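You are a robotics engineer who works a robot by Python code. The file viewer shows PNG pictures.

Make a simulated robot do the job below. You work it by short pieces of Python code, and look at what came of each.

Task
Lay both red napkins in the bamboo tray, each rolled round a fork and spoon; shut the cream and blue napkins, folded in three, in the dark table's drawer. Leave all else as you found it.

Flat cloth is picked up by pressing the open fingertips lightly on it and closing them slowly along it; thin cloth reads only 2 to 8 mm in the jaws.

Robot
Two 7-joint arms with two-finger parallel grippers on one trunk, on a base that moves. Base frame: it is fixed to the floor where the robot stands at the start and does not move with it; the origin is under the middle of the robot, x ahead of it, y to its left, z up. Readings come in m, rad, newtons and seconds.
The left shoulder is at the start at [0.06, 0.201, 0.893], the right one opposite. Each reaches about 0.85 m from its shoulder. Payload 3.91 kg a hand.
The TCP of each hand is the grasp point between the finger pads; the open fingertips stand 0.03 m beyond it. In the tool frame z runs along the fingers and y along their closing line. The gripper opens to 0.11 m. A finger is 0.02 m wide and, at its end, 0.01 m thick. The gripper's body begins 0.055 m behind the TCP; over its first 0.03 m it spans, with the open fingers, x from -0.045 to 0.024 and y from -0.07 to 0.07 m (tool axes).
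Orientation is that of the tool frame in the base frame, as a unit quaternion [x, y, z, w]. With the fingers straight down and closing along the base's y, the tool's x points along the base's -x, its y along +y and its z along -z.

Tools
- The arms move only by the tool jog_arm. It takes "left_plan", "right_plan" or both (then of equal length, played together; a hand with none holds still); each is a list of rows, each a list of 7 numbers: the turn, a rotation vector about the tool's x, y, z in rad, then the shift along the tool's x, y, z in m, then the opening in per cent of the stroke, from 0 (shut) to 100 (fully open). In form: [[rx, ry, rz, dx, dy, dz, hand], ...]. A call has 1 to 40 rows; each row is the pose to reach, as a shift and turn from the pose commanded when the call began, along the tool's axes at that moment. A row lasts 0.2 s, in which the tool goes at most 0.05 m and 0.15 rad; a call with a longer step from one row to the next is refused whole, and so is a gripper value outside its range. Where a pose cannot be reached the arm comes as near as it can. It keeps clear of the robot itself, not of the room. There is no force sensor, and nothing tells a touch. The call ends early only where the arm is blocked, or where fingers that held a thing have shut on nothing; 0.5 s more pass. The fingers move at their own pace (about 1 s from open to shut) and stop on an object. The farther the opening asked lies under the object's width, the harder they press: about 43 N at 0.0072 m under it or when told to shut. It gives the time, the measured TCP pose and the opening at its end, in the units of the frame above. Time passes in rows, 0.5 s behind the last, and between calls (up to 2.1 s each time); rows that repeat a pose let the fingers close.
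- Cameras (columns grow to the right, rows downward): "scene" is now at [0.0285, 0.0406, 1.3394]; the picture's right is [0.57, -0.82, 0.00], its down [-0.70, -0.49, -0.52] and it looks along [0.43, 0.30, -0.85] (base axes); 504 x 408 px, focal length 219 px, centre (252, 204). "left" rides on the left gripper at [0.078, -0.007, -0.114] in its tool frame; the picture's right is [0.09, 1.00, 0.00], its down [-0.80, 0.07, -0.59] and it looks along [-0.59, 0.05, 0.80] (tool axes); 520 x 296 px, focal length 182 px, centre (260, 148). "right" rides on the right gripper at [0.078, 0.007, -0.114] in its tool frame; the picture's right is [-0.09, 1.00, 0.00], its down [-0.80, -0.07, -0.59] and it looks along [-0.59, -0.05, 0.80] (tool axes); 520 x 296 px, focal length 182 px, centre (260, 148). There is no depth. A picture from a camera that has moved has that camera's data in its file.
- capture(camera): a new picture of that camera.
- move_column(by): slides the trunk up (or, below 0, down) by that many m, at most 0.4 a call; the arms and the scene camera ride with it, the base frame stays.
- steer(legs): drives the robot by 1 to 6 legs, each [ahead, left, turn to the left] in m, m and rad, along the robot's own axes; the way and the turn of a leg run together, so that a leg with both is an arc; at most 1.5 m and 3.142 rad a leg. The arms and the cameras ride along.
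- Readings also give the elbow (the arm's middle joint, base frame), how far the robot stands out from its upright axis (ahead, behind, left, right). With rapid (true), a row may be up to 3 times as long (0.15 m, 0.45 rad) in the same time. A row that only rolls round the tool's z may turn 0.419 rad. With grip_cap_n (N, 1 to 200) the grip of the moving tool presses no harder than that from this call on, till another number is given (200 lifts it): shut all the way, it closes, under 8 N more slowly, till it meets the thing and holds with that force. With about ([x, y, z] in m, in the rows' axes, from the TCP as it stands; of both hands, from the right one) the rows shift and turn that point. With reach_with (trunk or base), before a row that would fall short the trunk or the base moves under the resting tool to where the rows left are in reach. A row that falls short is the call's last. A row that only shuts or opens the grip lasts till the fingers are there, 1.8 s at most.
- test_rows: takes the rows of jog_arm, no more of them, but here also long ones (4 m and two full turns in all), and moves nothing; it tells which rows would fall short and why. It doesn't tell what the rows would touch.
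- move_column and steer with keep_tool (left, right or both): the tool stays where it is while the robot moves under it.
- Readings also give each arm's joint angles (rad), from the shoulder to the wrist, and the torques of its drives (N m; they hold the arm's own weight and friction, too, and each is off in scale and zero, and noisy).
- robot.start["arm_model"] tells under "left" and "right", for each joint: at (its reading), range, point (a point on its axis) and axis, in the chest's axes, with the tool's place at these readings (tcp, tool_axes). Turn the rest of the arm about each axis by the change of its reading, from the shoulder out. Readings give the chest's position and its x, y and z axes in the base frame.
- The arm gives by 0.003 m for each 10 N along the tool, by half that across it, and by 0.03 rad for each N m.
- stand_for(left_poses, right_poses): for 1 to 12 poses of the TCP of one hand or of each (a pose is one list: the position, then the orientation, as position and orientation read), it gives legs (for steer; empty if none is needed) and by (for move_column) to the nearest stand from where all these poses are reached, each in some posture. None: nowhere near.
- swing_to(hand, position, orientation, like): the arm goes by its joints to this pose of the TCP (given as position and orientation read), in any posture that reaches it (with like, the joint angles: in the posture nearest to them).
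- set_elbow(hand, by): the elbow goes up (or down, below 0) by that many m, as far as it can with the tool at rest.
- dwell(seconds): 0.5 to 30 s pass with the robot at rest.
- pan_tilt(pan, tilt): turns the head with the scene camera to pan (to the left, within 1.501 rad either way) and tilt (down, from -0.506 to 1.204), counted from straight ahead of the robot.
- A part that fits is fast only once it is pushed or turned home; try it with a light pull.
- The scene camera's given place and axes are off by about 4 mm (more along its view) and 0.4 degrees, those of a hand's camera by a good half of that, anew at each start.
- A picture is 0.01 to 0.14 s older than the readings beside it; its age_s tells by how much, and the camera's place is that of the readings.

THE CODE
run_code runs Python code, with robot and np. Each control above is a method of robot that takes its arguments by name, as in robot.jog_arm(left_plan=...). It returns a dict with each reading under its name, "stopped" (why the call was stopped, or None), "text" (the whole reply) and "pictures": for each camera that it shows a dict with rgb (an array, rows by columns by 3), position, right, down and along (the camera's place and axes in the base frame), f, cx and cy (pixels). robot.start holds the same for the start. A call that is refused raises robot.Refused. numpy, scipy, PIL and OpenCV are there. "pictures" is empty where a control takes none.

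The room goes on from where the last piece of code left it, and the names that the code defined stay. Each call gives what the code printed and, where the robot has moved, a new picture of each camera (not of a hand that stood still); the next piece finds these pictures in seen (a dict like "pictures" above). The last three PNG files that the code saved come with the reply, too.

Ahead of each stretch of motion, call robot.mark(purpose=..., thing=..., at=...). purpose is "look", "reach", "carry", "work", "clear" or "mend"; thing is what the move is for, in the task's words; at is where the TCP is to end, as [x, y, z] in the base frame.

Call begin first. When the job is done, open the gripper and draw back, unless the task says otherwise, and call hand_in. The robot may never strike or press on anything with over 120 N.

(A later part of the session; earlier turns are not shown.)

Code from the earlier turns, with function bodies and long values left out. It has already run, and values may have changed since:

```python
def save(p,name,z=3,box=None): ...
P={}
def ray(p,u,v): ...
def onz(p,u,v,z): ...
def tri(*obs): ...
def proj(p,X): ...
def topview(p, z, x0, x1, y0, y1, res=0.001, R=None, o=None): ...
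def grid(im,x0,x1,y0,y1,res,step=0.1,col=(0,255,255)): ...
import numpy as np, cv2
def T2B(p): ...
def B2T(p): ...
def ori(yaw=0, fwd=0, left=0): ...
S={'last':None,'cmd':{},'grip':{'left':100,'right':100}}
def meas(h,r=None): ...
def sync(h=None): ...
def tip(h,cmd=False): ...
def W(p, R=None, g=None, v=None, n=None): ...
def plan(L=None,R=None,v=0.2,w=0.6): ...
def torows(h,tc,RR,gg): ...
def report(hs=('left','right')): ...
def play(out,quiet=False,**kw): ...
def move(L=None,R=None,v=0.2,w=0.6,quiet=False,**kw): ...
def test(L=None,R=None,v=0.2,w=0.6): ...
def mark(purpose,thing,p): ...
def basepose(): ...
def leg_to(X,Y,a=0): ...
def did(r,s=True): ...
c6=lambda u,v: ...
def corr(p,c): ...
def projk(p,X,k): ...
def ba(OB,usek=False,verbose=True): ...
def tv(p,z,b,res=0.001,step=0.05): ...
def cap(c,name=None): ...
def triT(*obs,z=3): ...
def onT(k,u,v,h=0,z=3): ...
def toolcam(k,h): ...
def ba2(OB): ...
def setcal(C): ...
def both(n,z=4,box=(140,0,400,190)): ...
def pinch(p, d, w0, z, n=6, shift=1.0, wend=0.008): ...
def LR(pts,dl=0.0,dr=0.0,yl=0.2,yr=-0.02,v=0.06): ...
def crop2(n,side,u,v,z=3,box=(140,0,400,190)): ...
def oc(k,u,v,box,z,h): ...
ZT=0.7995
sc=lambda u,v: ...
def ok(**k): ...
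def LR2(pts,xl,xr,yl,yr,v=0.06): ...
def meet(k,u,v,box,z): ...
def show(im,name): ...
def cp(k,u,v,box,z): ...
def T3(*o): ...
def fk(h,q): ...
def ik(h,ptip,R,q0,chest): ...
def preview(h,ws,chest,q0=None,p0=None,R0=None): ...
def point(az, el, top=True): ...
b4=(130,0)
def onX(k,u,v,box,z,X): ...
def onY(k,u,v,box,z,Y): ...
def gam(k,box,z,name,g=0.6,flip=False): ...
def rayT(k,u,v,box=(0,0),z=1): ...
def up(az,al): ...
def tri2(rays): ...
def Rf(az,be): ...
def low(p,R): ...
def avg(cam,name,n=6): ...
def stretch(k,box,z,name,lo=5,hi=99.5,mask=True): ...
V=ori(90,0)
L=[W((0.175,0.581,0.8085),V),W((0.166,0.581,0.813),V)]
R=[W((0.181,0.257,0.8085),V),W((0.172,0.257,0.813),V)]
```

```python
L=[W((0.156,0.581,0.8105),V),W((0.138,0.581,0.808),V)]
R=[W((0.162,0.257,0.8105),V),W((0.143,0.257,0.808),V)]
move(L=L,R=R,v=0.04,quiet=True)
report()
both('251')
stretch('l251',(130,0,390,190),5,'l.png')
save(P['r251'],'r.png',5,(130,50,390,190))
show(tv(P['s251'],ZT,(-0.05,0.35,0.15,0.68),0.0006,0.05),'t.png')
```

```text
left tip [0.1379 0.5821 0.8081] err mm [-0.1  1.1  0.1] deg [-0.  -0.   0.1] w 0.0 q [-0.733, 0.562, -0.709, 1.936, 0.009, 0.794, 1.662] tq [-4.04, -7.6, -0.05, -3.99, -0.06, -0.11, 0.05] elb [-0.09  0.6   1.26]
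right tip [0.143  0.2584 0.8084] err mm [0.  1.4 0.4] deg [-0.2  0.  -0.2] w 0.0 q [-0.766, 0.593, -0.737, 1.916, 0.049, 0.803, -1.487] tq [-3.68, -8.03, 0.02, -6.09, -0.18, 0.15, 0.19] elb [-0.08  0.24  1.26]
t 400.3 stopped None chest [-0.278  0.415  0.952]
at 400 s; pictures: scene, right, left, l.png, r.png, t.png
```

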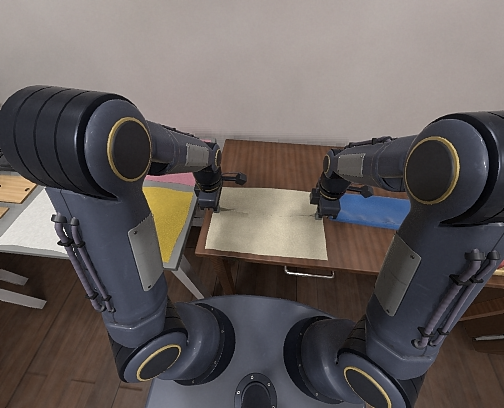

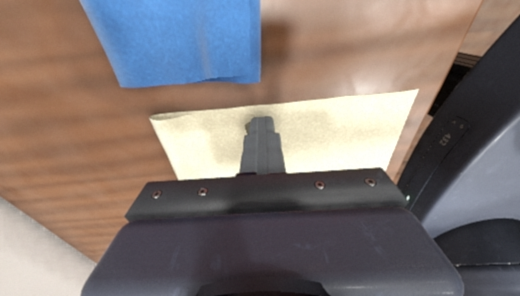

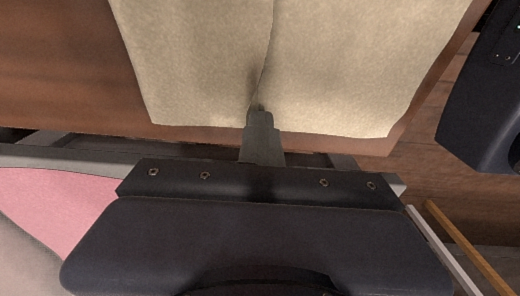

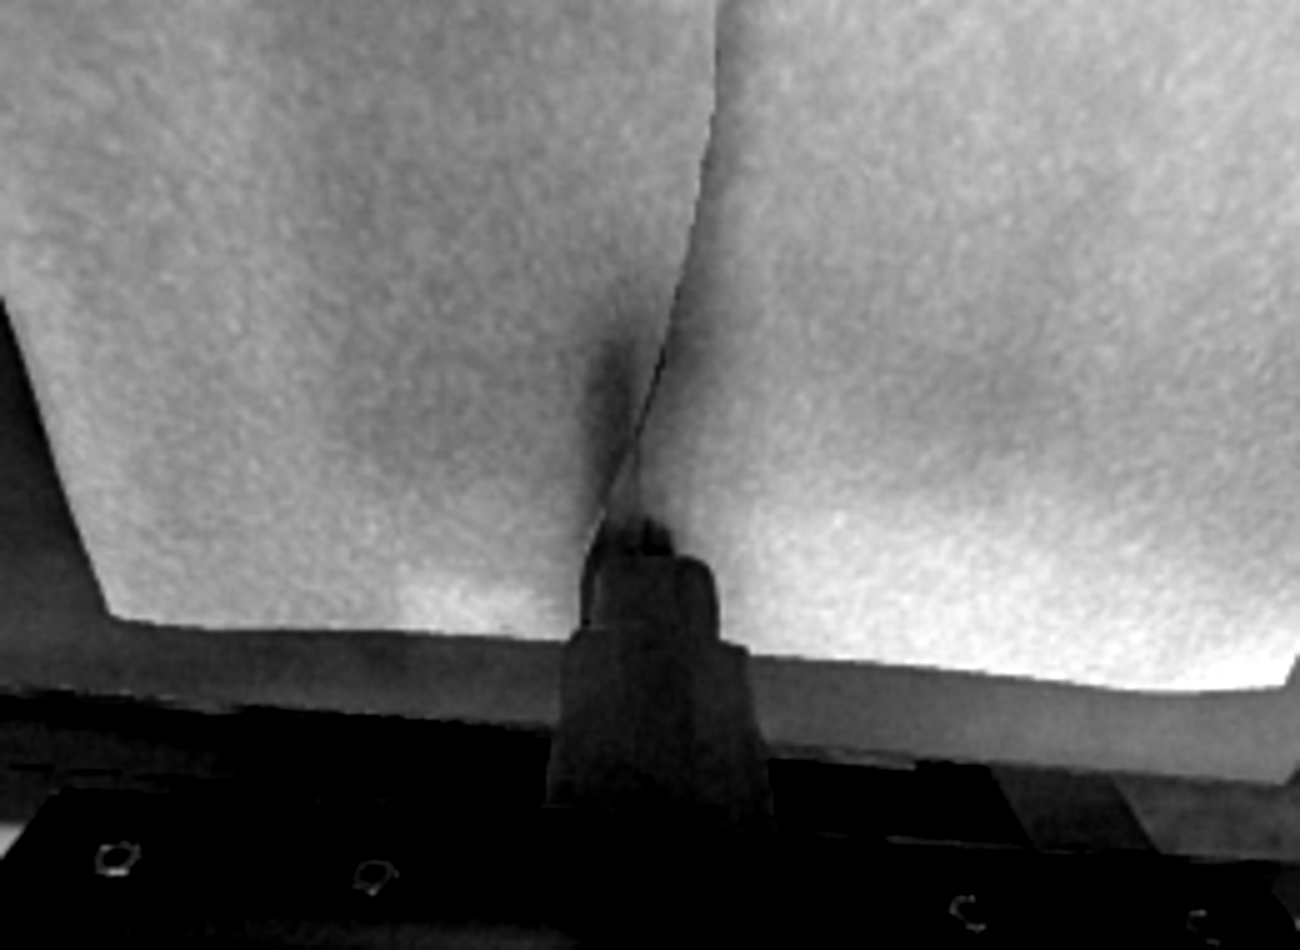

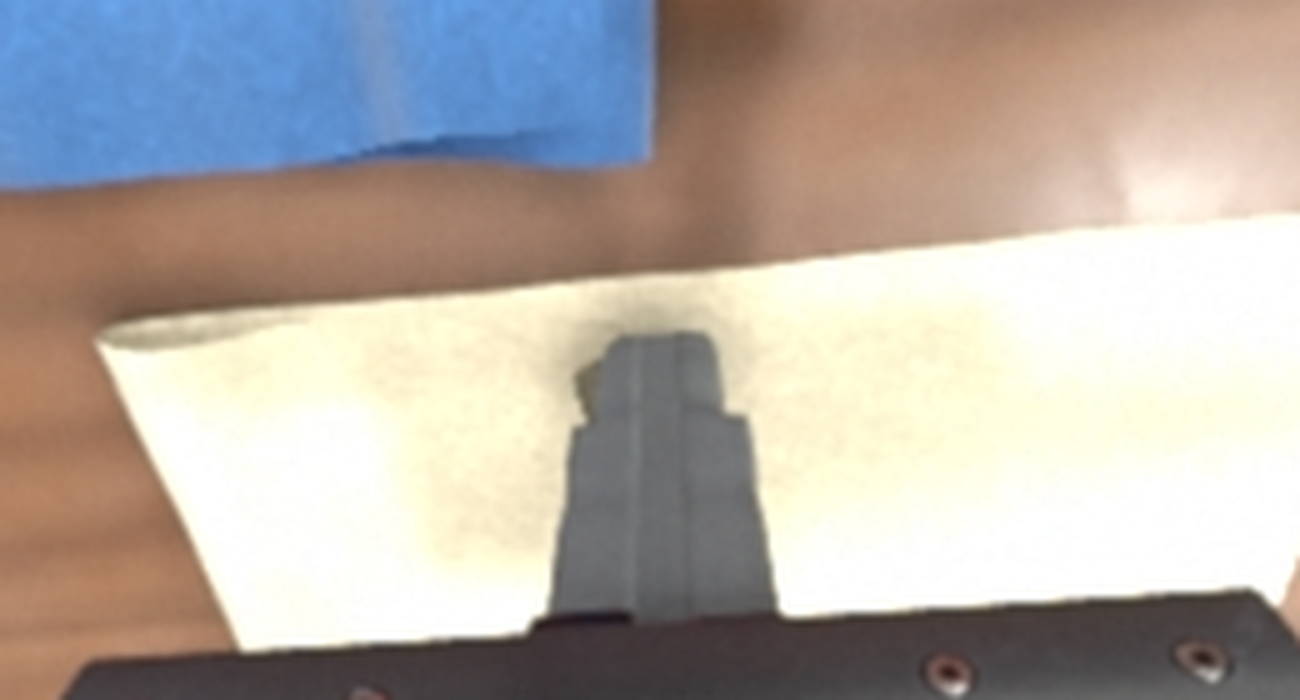

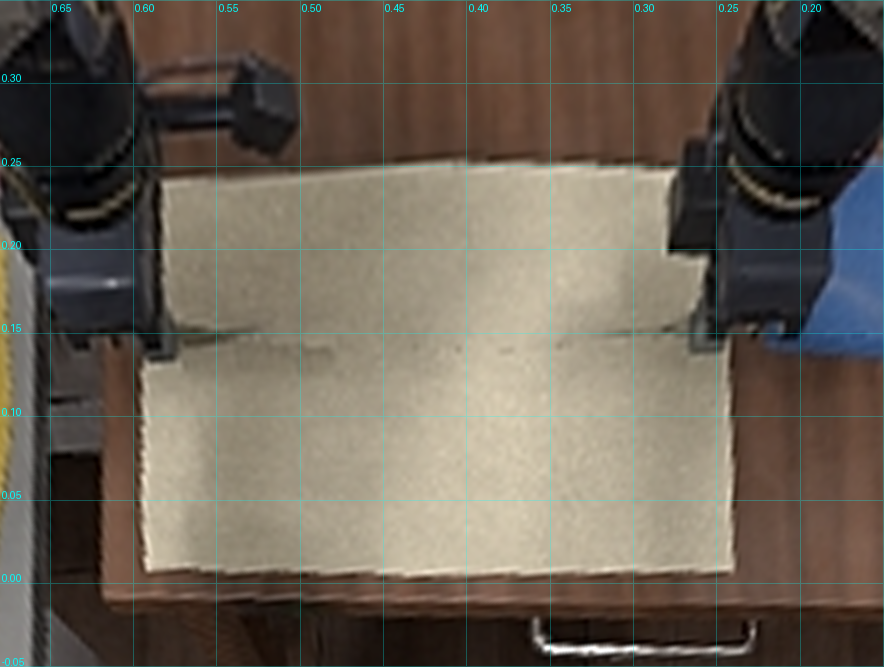

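```python
mark('reach','cream napkin',(0.035,0.42,0.83))
S['grip']={'left':0.003/0.11*100,'right':0.003/0.11*100}
L=[W((0.125,0.581,0.816),V,g=0.003),W((0.09,0.581,0.832),V,g=0.025),W((0.036,0.581,0.83),V,g=0.044)]
R=[W((0.130,0.257,0.816),V,g=0.003),W((0.09,0.254,0.832),V,g=0.025),W((0.036,0.252,0.83),V,g=0.044)]
print(ok(L=L,R=R))
move(L=L,R=R,v=0.1,quiet=True)
report()
both('252')
stretch('l252',(60,0,400,190),4,'l.png')
save(P['r252'],'r.png',4,(60,0,400,190))
show(tv(P['s252'],ZT,(-0.05,0.35,0.15,0.68),0.0006,0.05),'t.png')
```

```text
5 rows: every row is in reach
True
left tip [0.0356 0.5824 0.8298] err mm [-0.4  1.5 -0.2] deg [-0.2 -0.1  0.1] w 0.0439 q [-1.038, 0.265, -0.855, 2.253, -0.201, 0.787, 1.911] tq [-2.06, -1.08, 0.96, -4.05, 0.05, -0.01, 0.02] elb [-0.18  0.66  1.28]
right tip [0.0354 0.2534 0.8307] err mm [-0.7  1.5  0.7] deg [-0.1 -0.2 -0.2] w 0.0437 q [-1.105, 0.286, -0.915, 2.253, -0.169, 0.787, -1.239] tq [-1.74, -2.15, 1.47, -6.15, -0.06, 0.16, 0.12] elb [-0.18  0.18  1.29]
t 402.2 stopped None chest [-0.279  0.415  0.952]
at 402 s; pictures: scene, right, left, l.png, r.png, t.png
```

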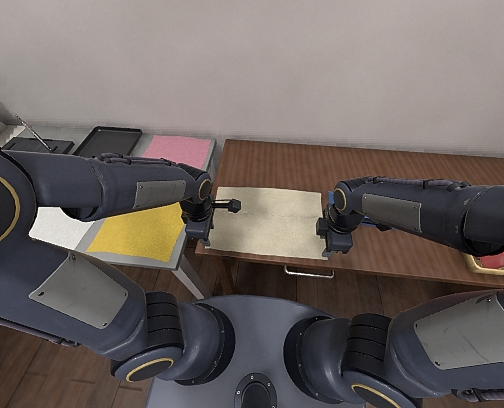

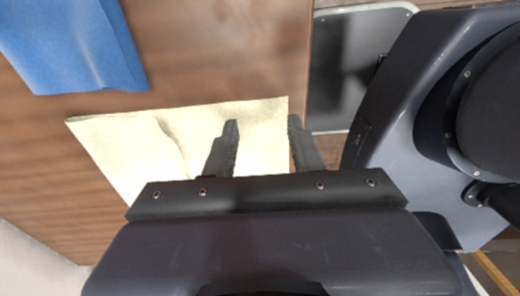

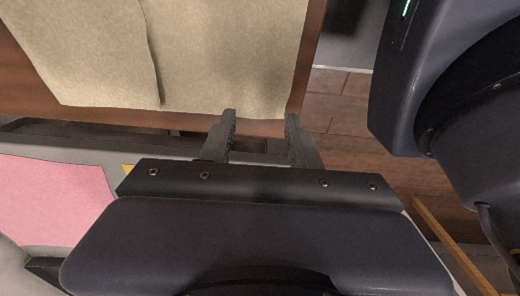

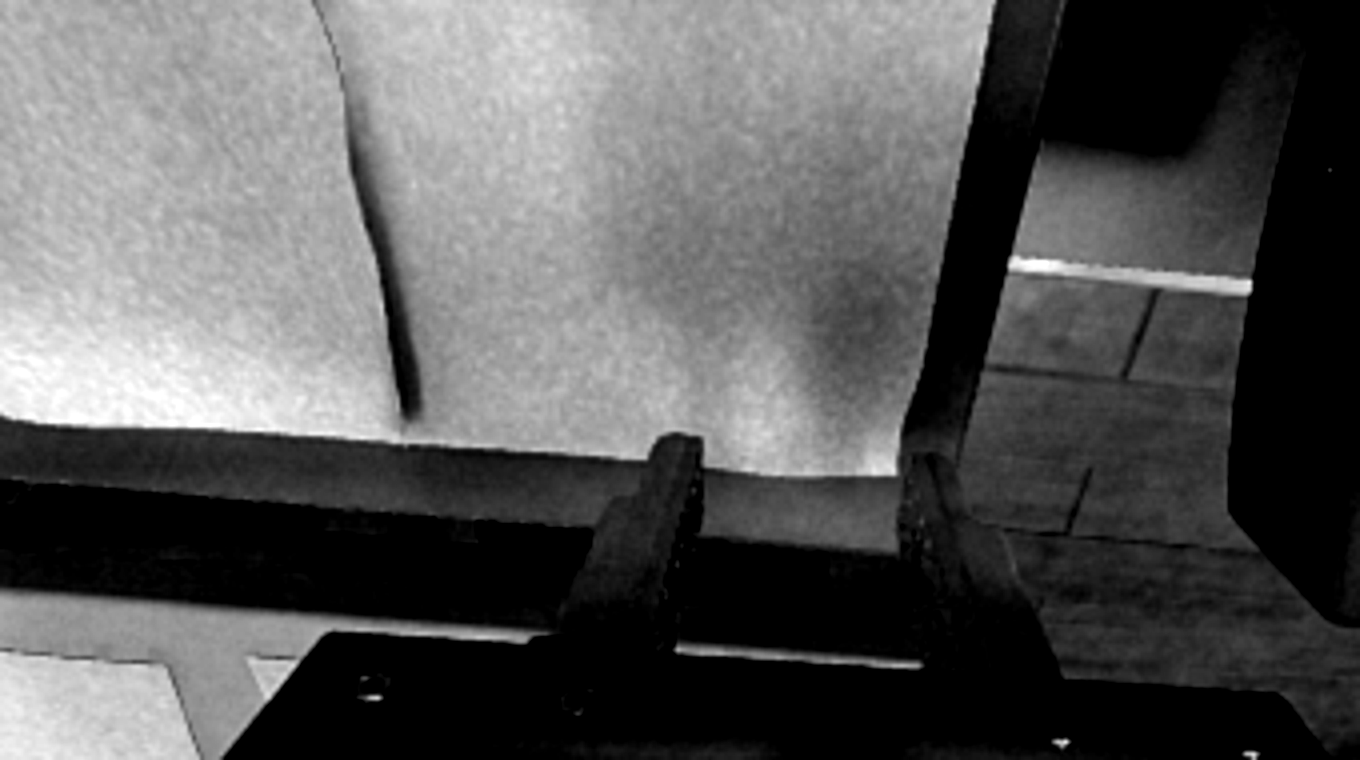

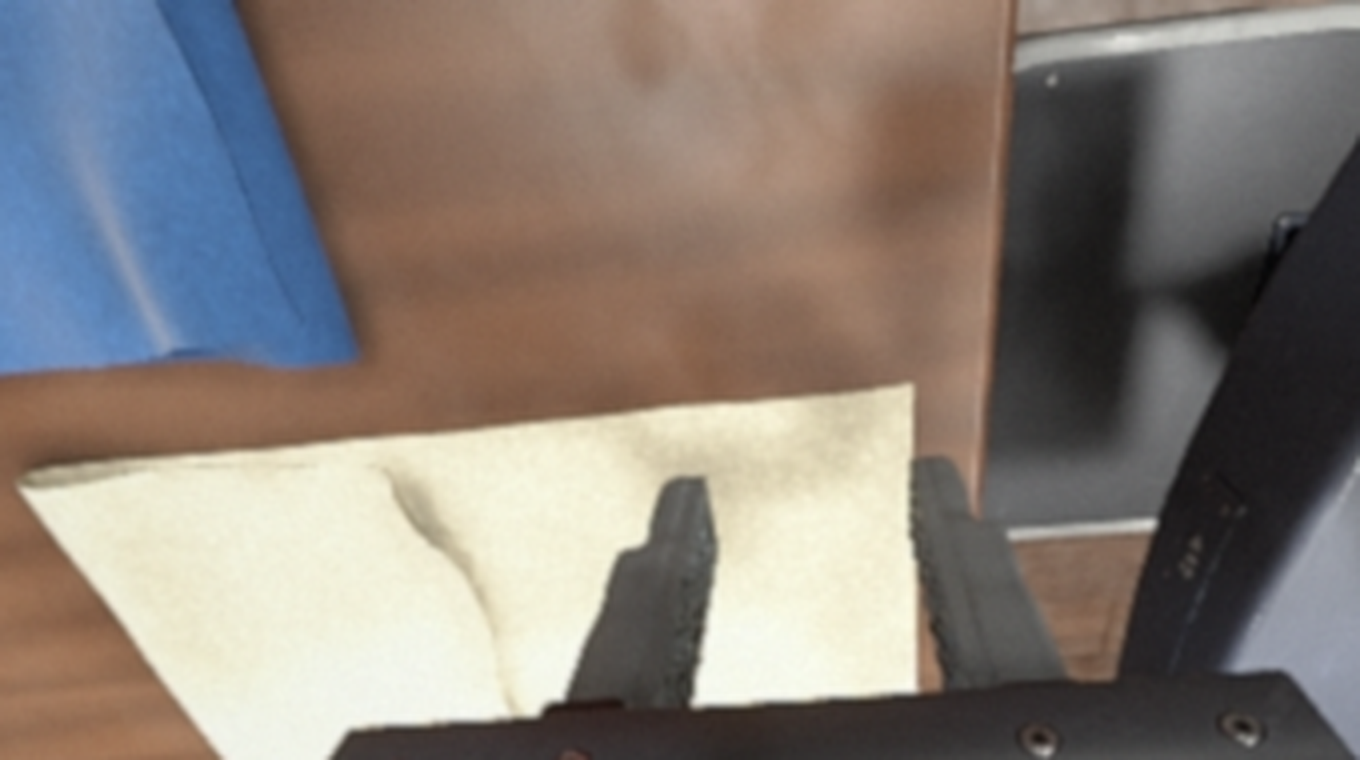

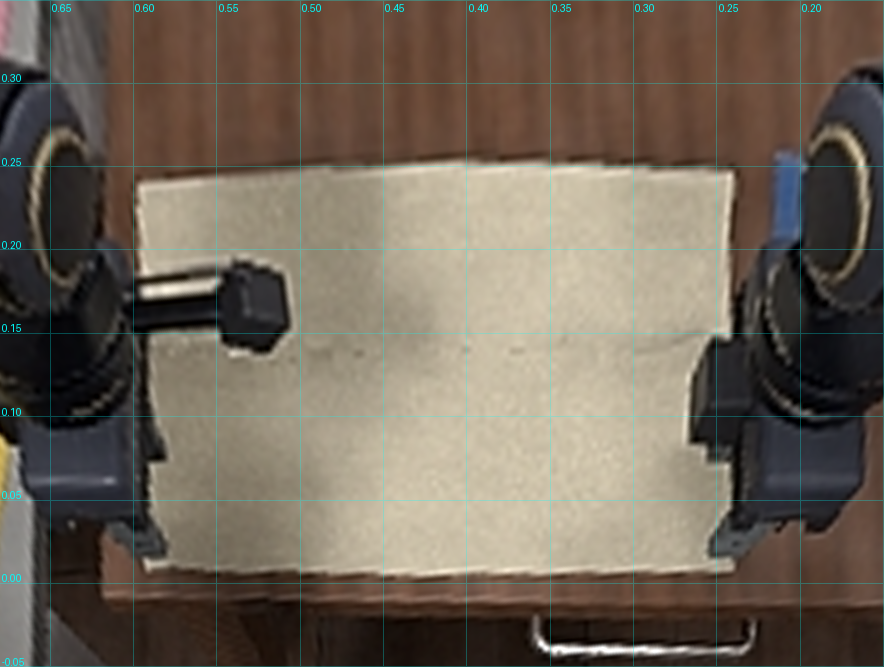

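```python
bb=(60,0,400,190)
for nm,u,v,h in [('corner',897,476,0.0015),('near edge',925,365,0.0015),('near edge',993,5,0.0015),('side',790,477,0.0015),('side',705,467,0.0015),('side',400,443,0.0015),('flap edge',315,5,0.003),('flap edge',400,410,0.008)]:
    print('L',nm,oc('l252',u,v,bb,4,h))
for nm,u,v,h in [('corner',913,384,0.0015),('near edge',918,680,0.0015),('side',700,405,0.0015),('side',380,436,0.0015),('fold',20,482,0.004),('flap',385,470,0.004),('flap',510,700,0.003),('table edge',995,250,0)]:
    print('R',nm,oc('r252',u,v,bb,4,h))
```

```text
L corner [0.01   0.5932 0.801 ]
L near edge [0.0082 0.5632 0.801 ]
L near edge [0.0083 0.4954 0.801 ]
L side [0.0382 0.596  0.801 ]
L side [0.0608 0.5951 0.801 ]
L side [0.1394 0.5952 0.801 ]
L flap edge [0.1333 0.5062 0.8025]
L flap edge [0.1337 0.583  0.8075]
R corner [0.0082 0.2393 0.801 ]
R near edge [0.0067 0.3381 0.801 ]
R side [0.061  0.2398 0.801 ]
R side [0.1439 0.2405 0.801 ]
R fold [0.2423 0.2434 0.8035]
R flap [0.1451 0.2488 0.8035]
R flap [0.1405 0.3336 0.8025]
R table edge [-0.0101  0.2109  0.7995]
at 402 s; pictures: none, as the robot has not moved
```

```python
pL=np.array([0.036,0.5816,0.7985]);pR=np.array([0.035,0.2496,0.7985])
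mark('reach','cream napkin',(0.036,0.42,0.80))
d=np.array([1.,0,0])
L=[W((pL[0],pL[1],0.808),V,g=0.044),W(pL,V,g=0.044,v=0.03)]+pinch(pL,d,0.044,0.7985,7,shift=0.0)
R=[W((pR[0],pR[1],0.808),V,g=0.044),W(pR,V,g=0.044,v=0.03)]+pinch(pR,d,0.044,0.7985,7,shift=0.0)
move(L=L,R=R,v=0.08,quiet=True)
report()
both('253')
stretch('l253',(60,0,400,190),4,'l.png')
save(P['r253'],'r.png',4,(60,0,400,190))
show(tv(P['s253'],ZT,(-0.05,0.35,0.15,0.68),0.0006,0.05),'t.png')
```

```text
left tip [0.0359 0.5823 0.8011] err mm [-0.2  0.8  2.6] deg [-0.2 -0.3  0. ] w 0.0022 q [-0.948, 0.36, -0.813, 2.288, -0.14, 0.656, 1.841] tq [-1.05, -0.36, 0.24, -1.49, -0.13, -0.28, 0.03] elb [-0.15  0.63  1.28]
right tip [0.0347 0.2518 0.8012] err mm [-0.4  2.3  2.7] deg [-0.2 -0.1 -0.1] w 0.002 q [-0.998, 0.377, -0.857, 2.292, -0.11, 0.656, -1.307] tq [-2.54, -3.44, 0.34, -3.62, -0.23, 0.28, 0.23] elb [-0.15  0.2   1.28]
t 409.1 stopped None chest [-0.279  0.415  0.952]
at 409 s; pictures: scene, right, left, l.png, r.png, t.png
```

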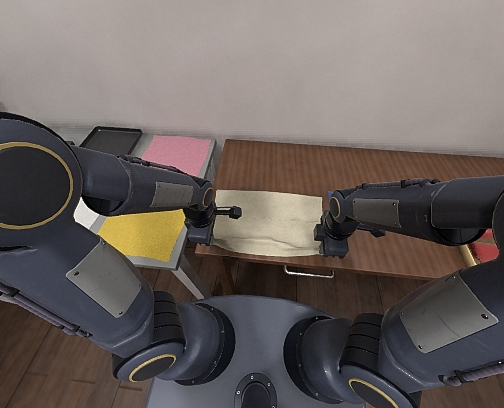

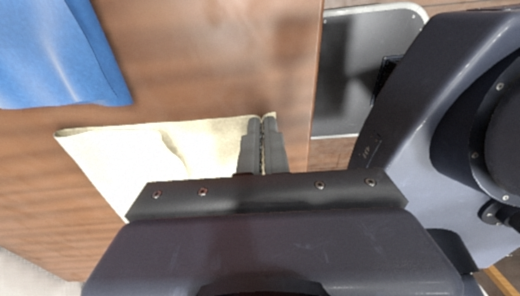

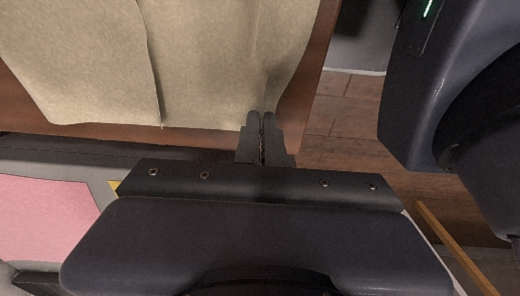

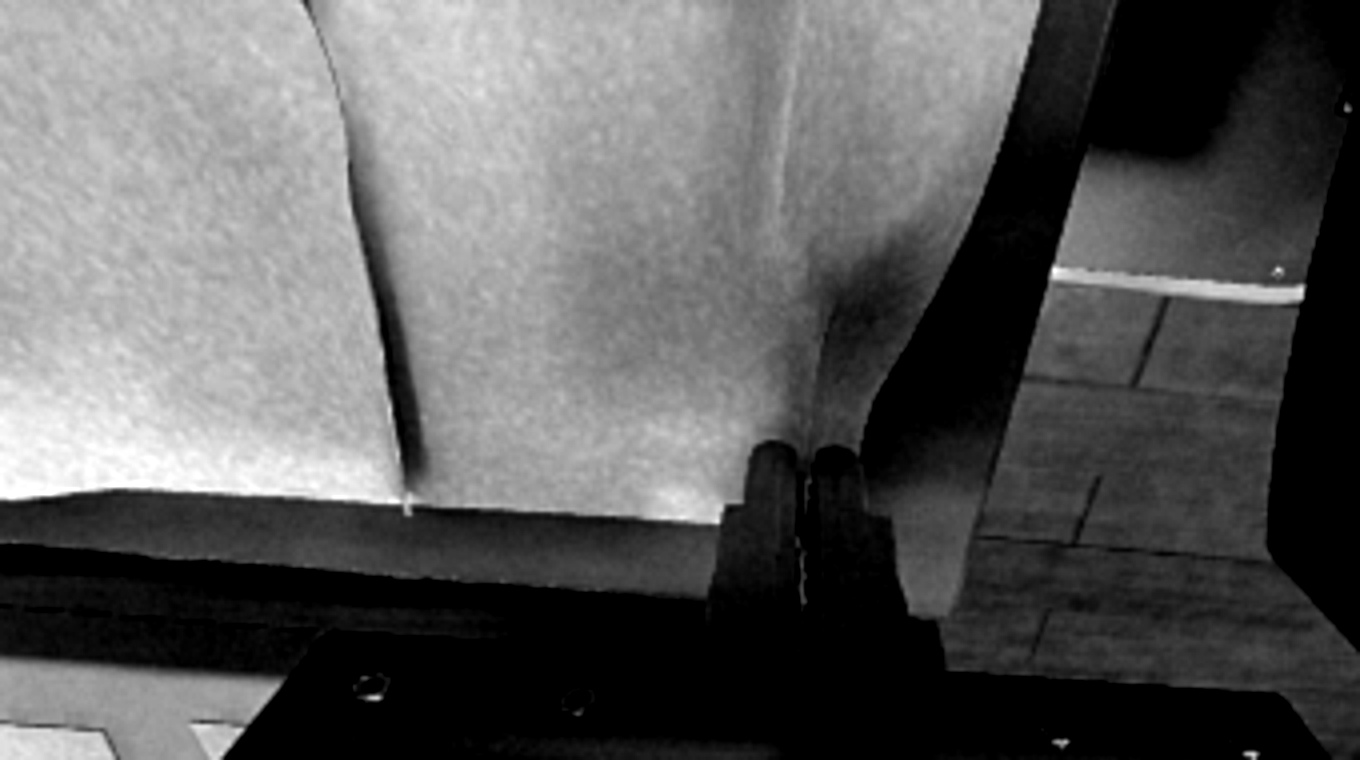

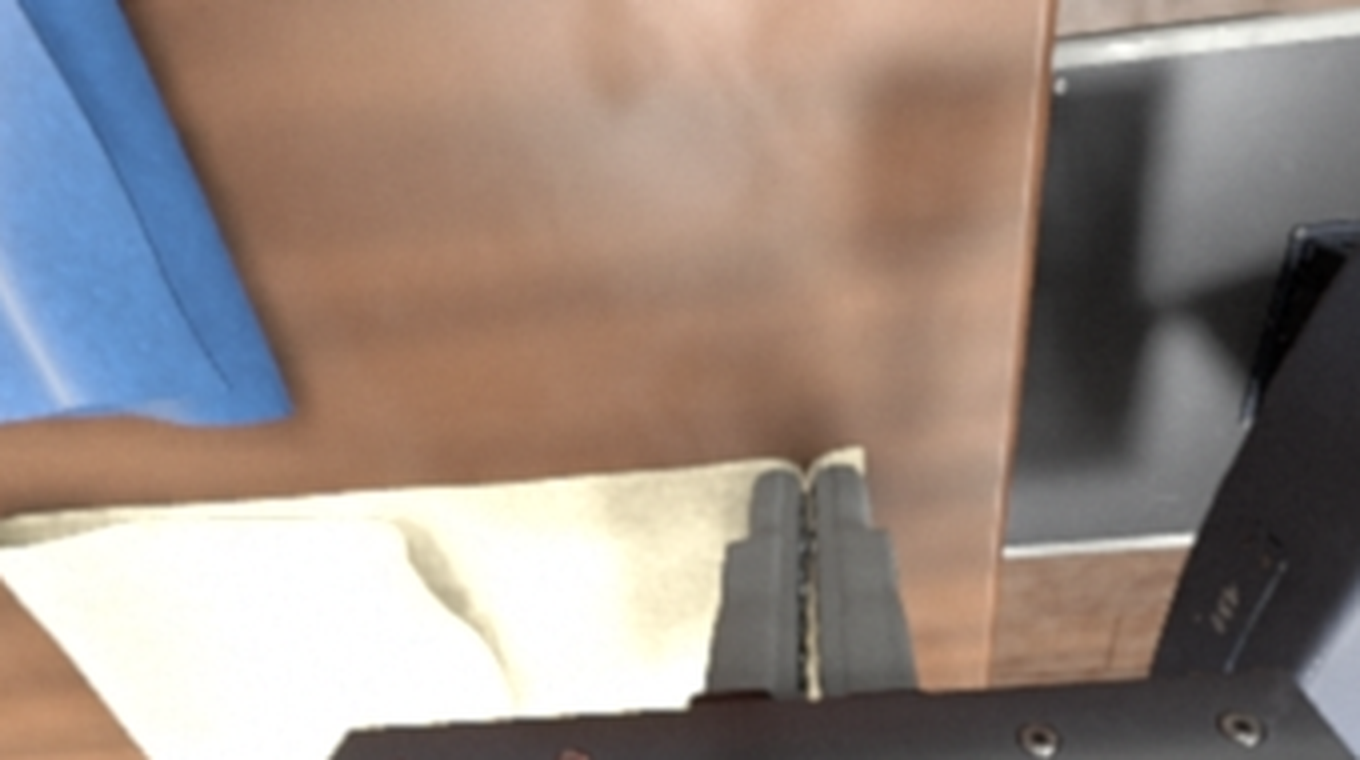

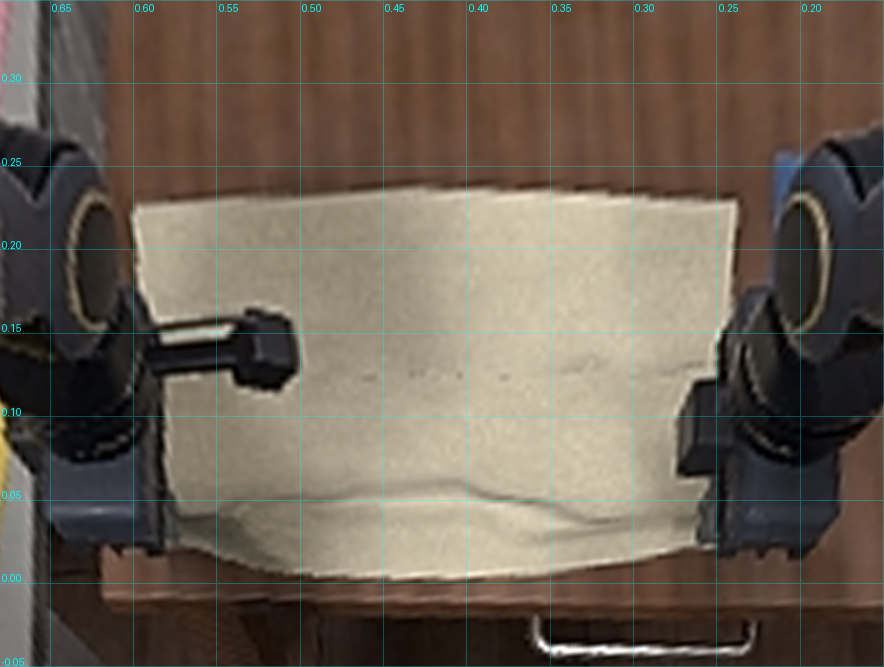

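```python
yL,yR=0.581,0.2503
path=[(0.041,0.820,0),(0.058,0.846,-3),(0.082,0.861,-7),(0.109,0.866,-11),(0.14,0.857,-15),(0.165,0.836,-18),(0.179,0.815,-20)]
L=[W((x,yL,z),ori(90,f)) for x,z,f in path];R=[W((x,yR,z),ori(90,f)) for x,z,f in path]
if ok(L=L,R=R):
    mark('work','cream napkin',(0.179,0.42,0.815))
    move(L=L,R=R,v=0.1,quiet=True)
report()
both('254')
stretch('l254',(130,0,390,190),5,'l.png')
save(P['r254'],'r.png',5,(130,50,390,190))
show(tv(P['s254'],ZT,(-0.05,0.35,0.15,0.68),0.0006,0.05),'t.png')
```

```text
7 rows: every row is in reach
left tip [0.1794 0.5827 0.8149] err mm [ 0.3  1.8 -0.1] deg [-0.2 -0.2  0. ] w 0.002 q [-0.529, 0.836, -0.649, 1.456, 0.133, 1.332, 1.545] tq [-6.33, -12.65, -0.75, -4.08, -0.07, 0.28, 0.09] elb [-0.    0.58  1.21]
right tip [0.1786 0.2521 0.815 ] err mm [-0.4  1.9  0. ] deg [-0.2 -0.1  0.1] w 0.002 q [-0.56, 0.85, -0.693, 1.461, 0.161, 1.333, -1.607] tq [-5.35, -12.01, -0.73, -6.17, -0.26, 0.48, 0.23] elb [-0.    0.27  1.21]
t 412.7 stopped None chest [-0.278  0.415  0.953]
at 413 s; pictures: scene, right, left, l.png, r.png, t.png
```

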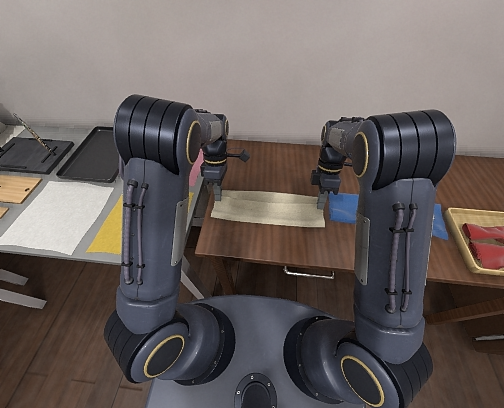

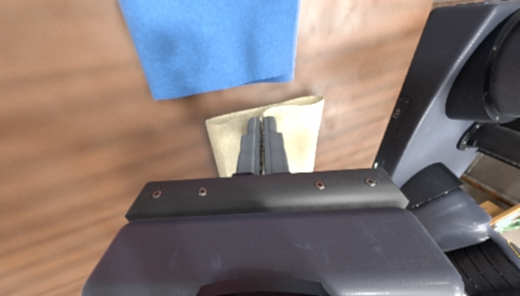

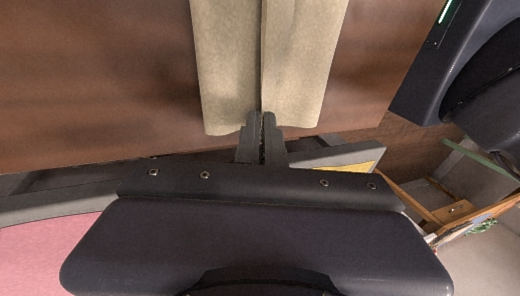

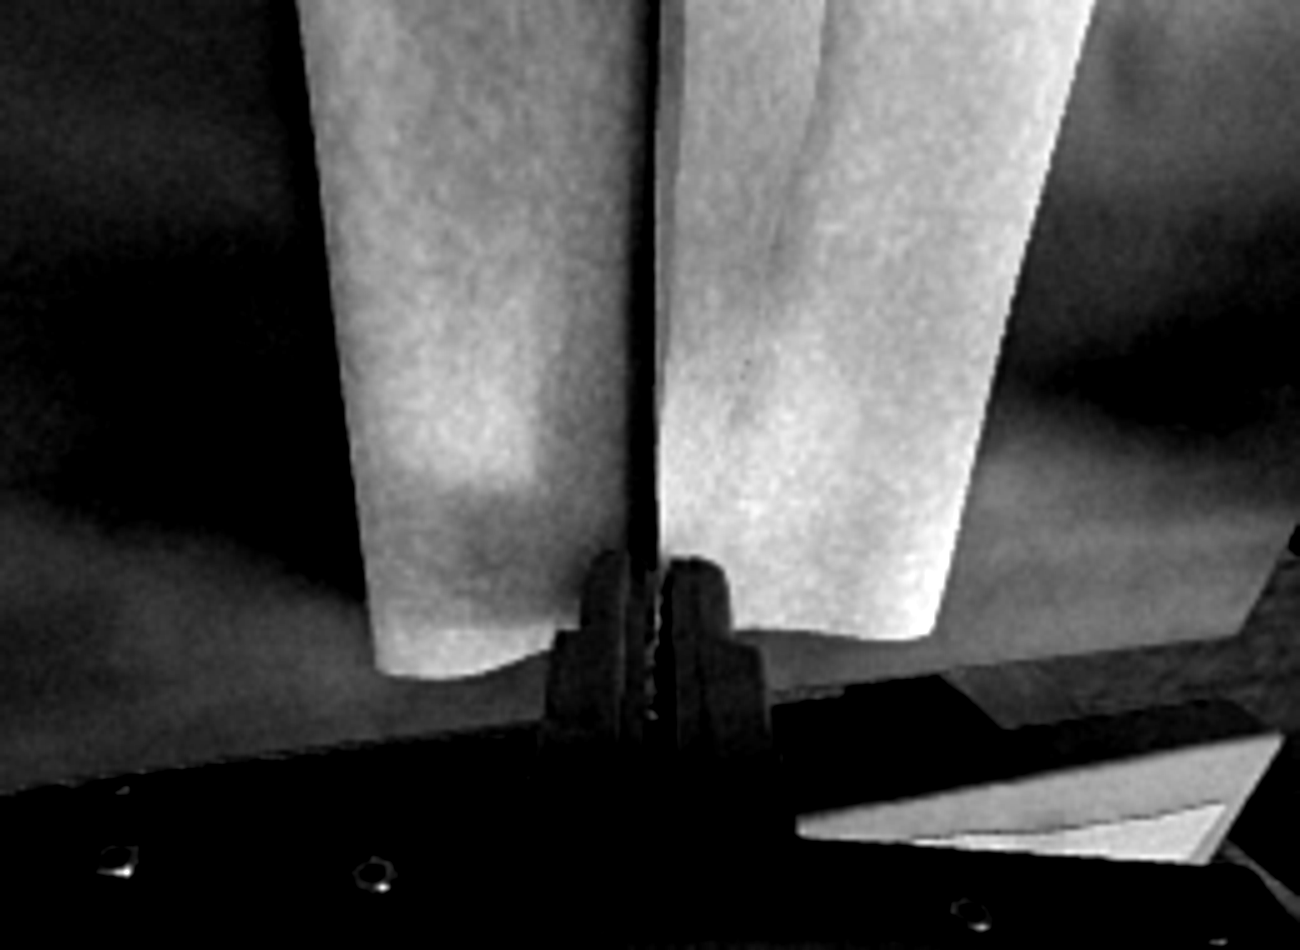

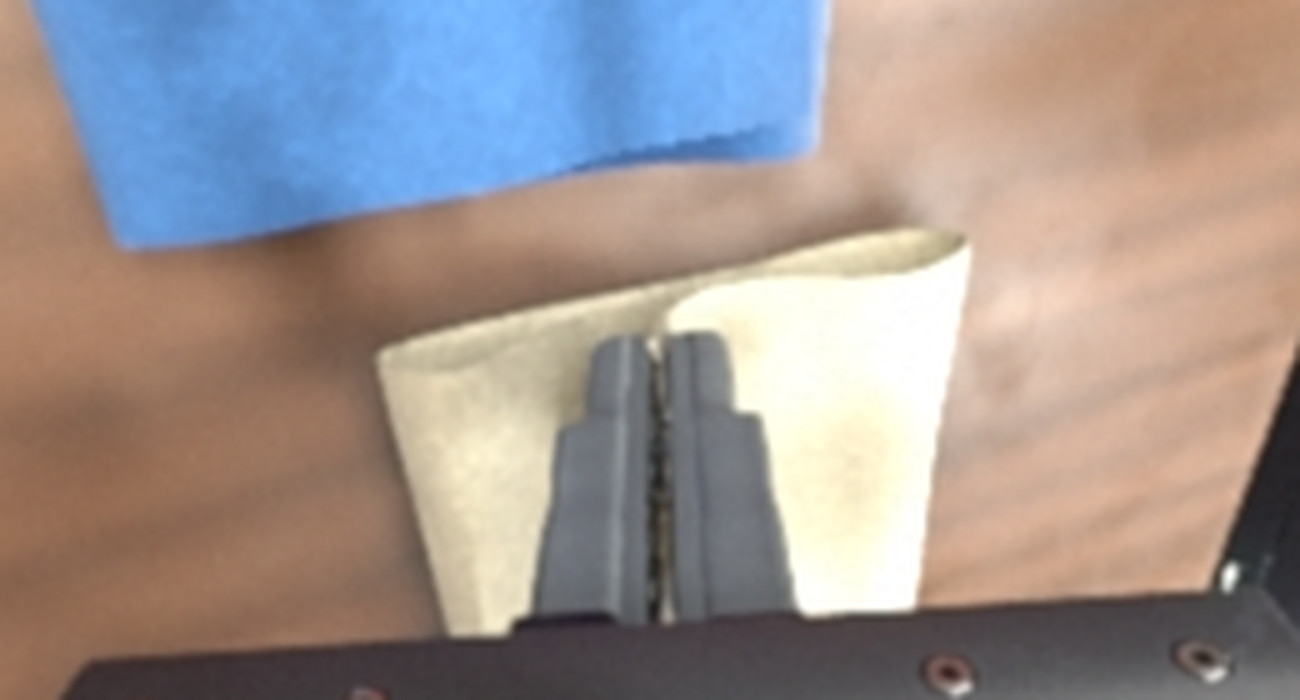

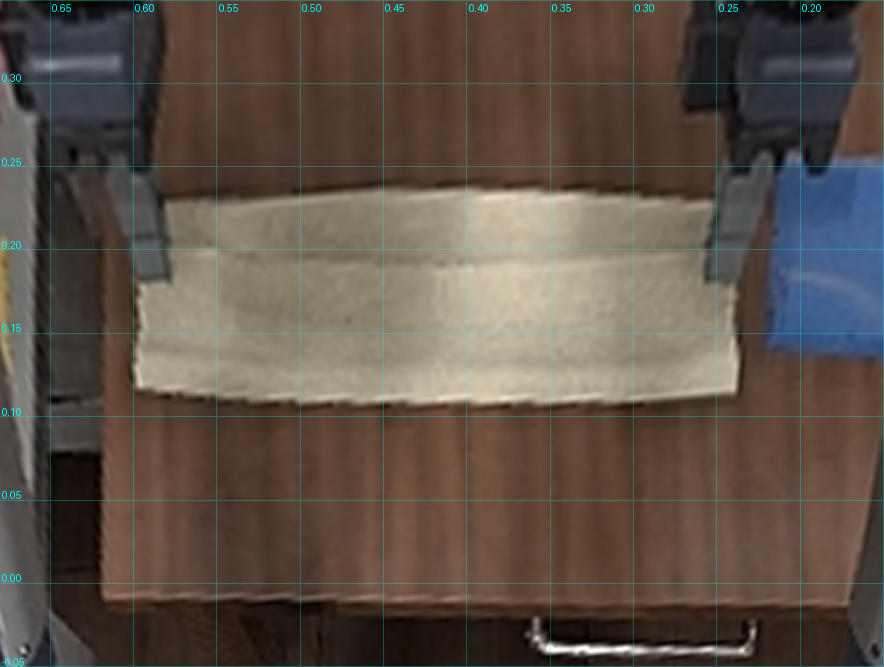

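```python
mark('work','cream napkin',(0.19,0.42,0.815))
S['grip']={'left':0.003/0.11*100,'right':0.003/0.11*100}
L=[W((0.184,yL,0.814),ori(90,-16),g=0.003),W((0.190,yL,0.814),ori(90,-8),g=0.016),W((0.192,yL,0.815),ori(90,0),g=0.032),W((0.190,yL,0.816),ori(90,8),g=0.05)]
R=[W((0.184,yR,0.814),ori(90,-16),g=0.003),W((0.190,yR,0.814),ori(90,-8),g=0.016),W((0.192,yR,0.815),ori(90,0),g=0.032),W((0.190,yR,0.816),ori(90,8),g=0.05)]
move(L=L,R=R,v=0.05,w=0.4,quiet=True)
report()
both('255')
stretch('l255',(130,0,390,190),5,'l.png')
save(P['r255'],'r.png',5,(130,50,390,190))
show(tv(P['s255'],ZT,(0.05,0.30,0.2,0.65),0.0004,0.05),'t.png')
```

```text
left tip [0.1902 0.5816 0.8164] err mm [0.4 0.7 0.4] deg [-0.1  0.3 -0.1] w 0.0497 q [-0.731, 0.607, -0.74, 1.854, 0.061, 0.707, 1.607] tq [-4.15, -7.79, -0.02, -4.49, -0.01, -0.17, 0.01] elb [-0.08  0.59  1.26]
right tip [0.1901 0.2524 0.8165] err mm [0.1 2.2 0.5] deg [-0.2  0.1 -0.1] w 0.0499 q [-0.777, 0.628, -0.792, 1.859, 0.103, 0.705, -1.555] tq [-4.63, -8.52, -0.48, -5.86, -0.26, 0.02, 0.24] elb [-0.08  0.25  1.26]
t 414.6 stopped None chest [-0.278  0.415  0.953]
at 415 s; pictures: scene, right, left, l.png, r.png, t.png
```

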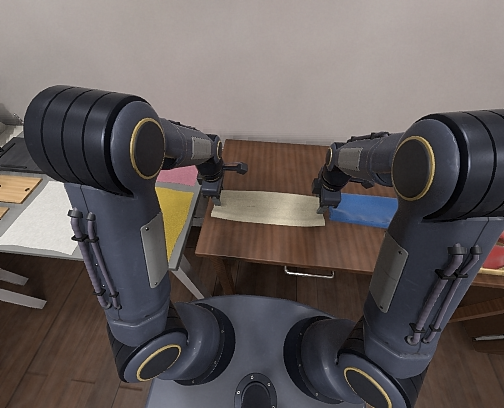

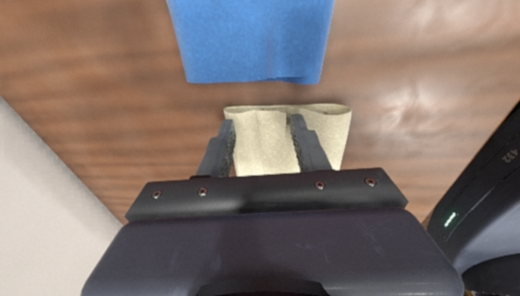

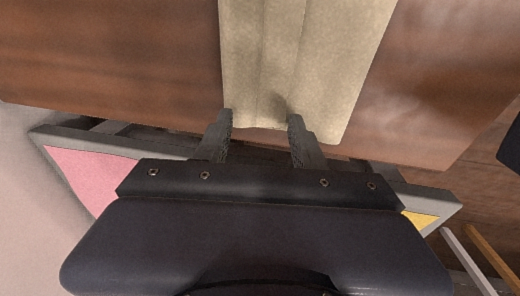

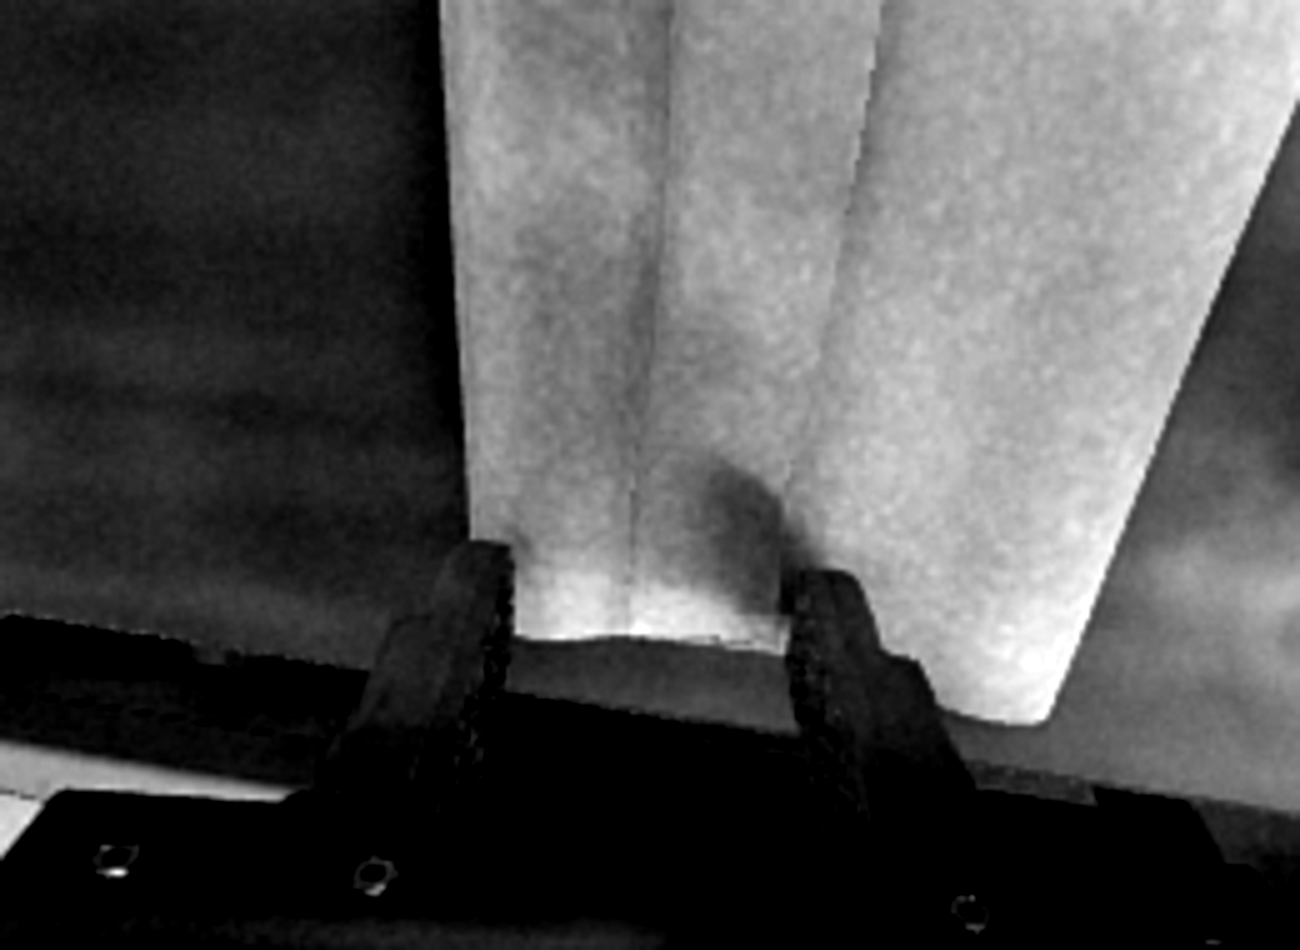

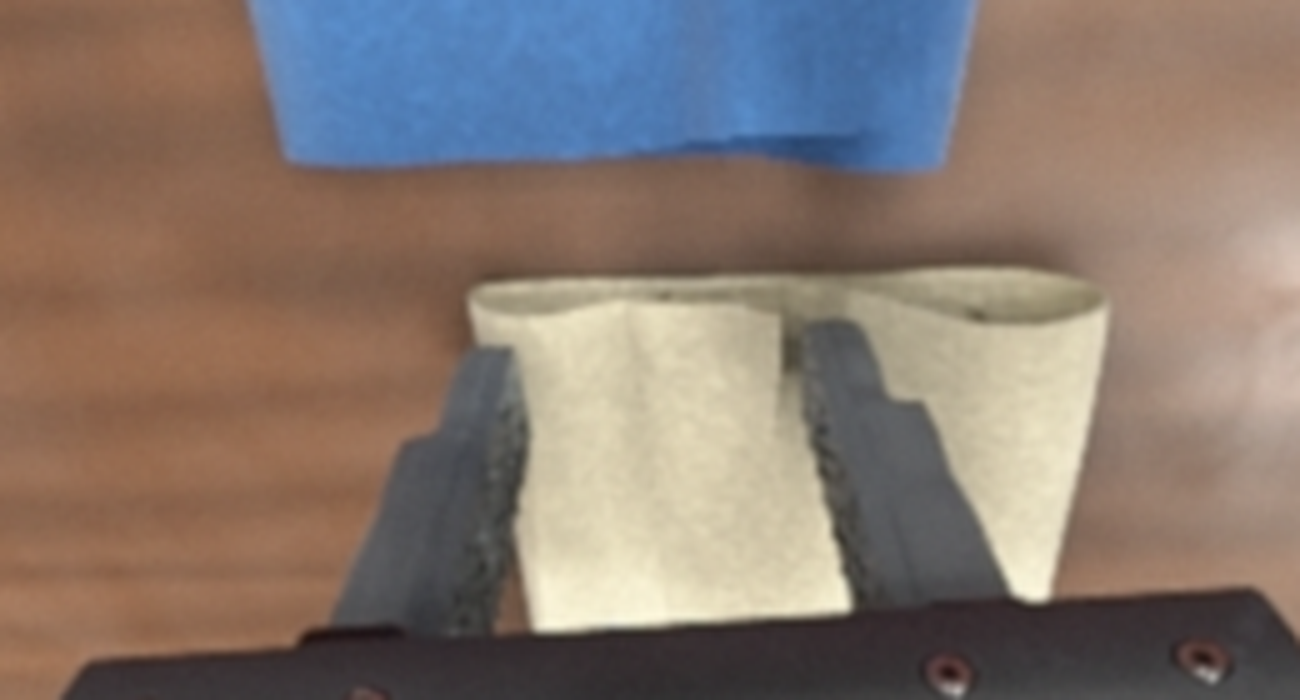

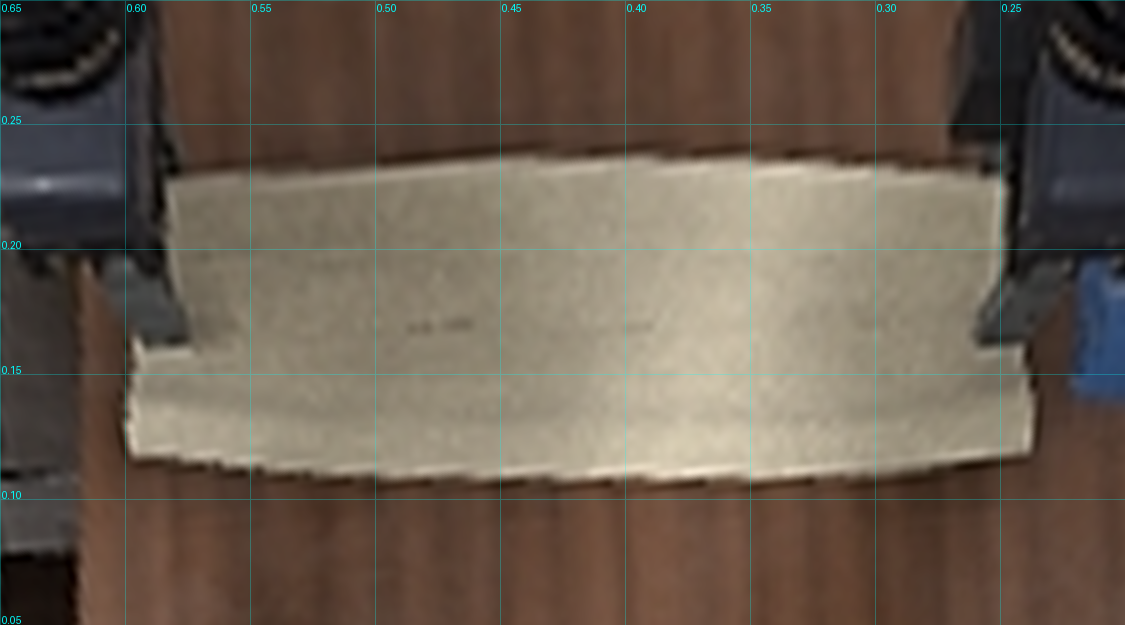

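```python
print('L edge',oc('l255',780,590,b4,5,0.007),'crest',oc('l255',632,590,b4,5,0.007),'R edge',oc('r255',780,320,(130,50),5,0.008),'crest',oc('r255',630,305,(130,50),5,0.007))
R8=ori(90,8)
mark('work','cream napkin',(0.25,0.42,0.815))
path=[(0.188,0.8100,0.03),(0.210,0.8100,0.03),(0.215,0.8148,0.03),(0.224,0.8193,0.03),(0.234,0.817,0.04),(0.252,0.8150,0.04)]
L=[W((x,yL+0.0005,z),R8,v=v) for x,z,v in path];R=[W((x,yR+0.003,z),R8,v=v) for x,z,v in path]
move(L=L,R=R,v=0.05,quiet=True)
report()
both('256')
stretch('l256',(170,0,430,190),5,'l.png')
save(P['r256'],'r.png',5,(170,50,430,190))
show(tv(P['s256'],ZT,(0.05,0.30,0.2,0.65),0.0004,0.05),'t.png')
```

```text
L edge [0.1684 0.5802 0.8065] crest [0.1958 0.5843 0.8065] R edge [0.1692 0.2456 0.8075] crest [0.1964 0.2424 0.8065]
left tip [0.2522 0.5823 0.8151] err mm [0.1 0.9 0.1] deg [-0.1 -0.1 -0. ] w 0.0497 q [-0.609, 0.731, -0.681, 1.62, 0.11, 0.794, 1.562] tq [-5.37, -10.83, -0.39, -4.65, -0.03, -0.29, 0.03] elb [-0.03  0.58  1.23]
right tip [0.2519 0.2544 0.8148] err mm [ 0.   1.2 -0.2] deg [-0.1  0.3 -0.1] w 0.0499 q [-0.653, 0.757, -0.735, 1.616, 0.161, 0.806, -1.599] tq [-5.32, -10.87, -0.42, -6.28, -0.15, -0.25, 0.22] elb [-0.03  0.26  1.23]
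t 417.9 stopped None chest [-0.278  0.415  0.953]
at 418 s; pictures: scene, right, left, l.png, r.png, t.png
```

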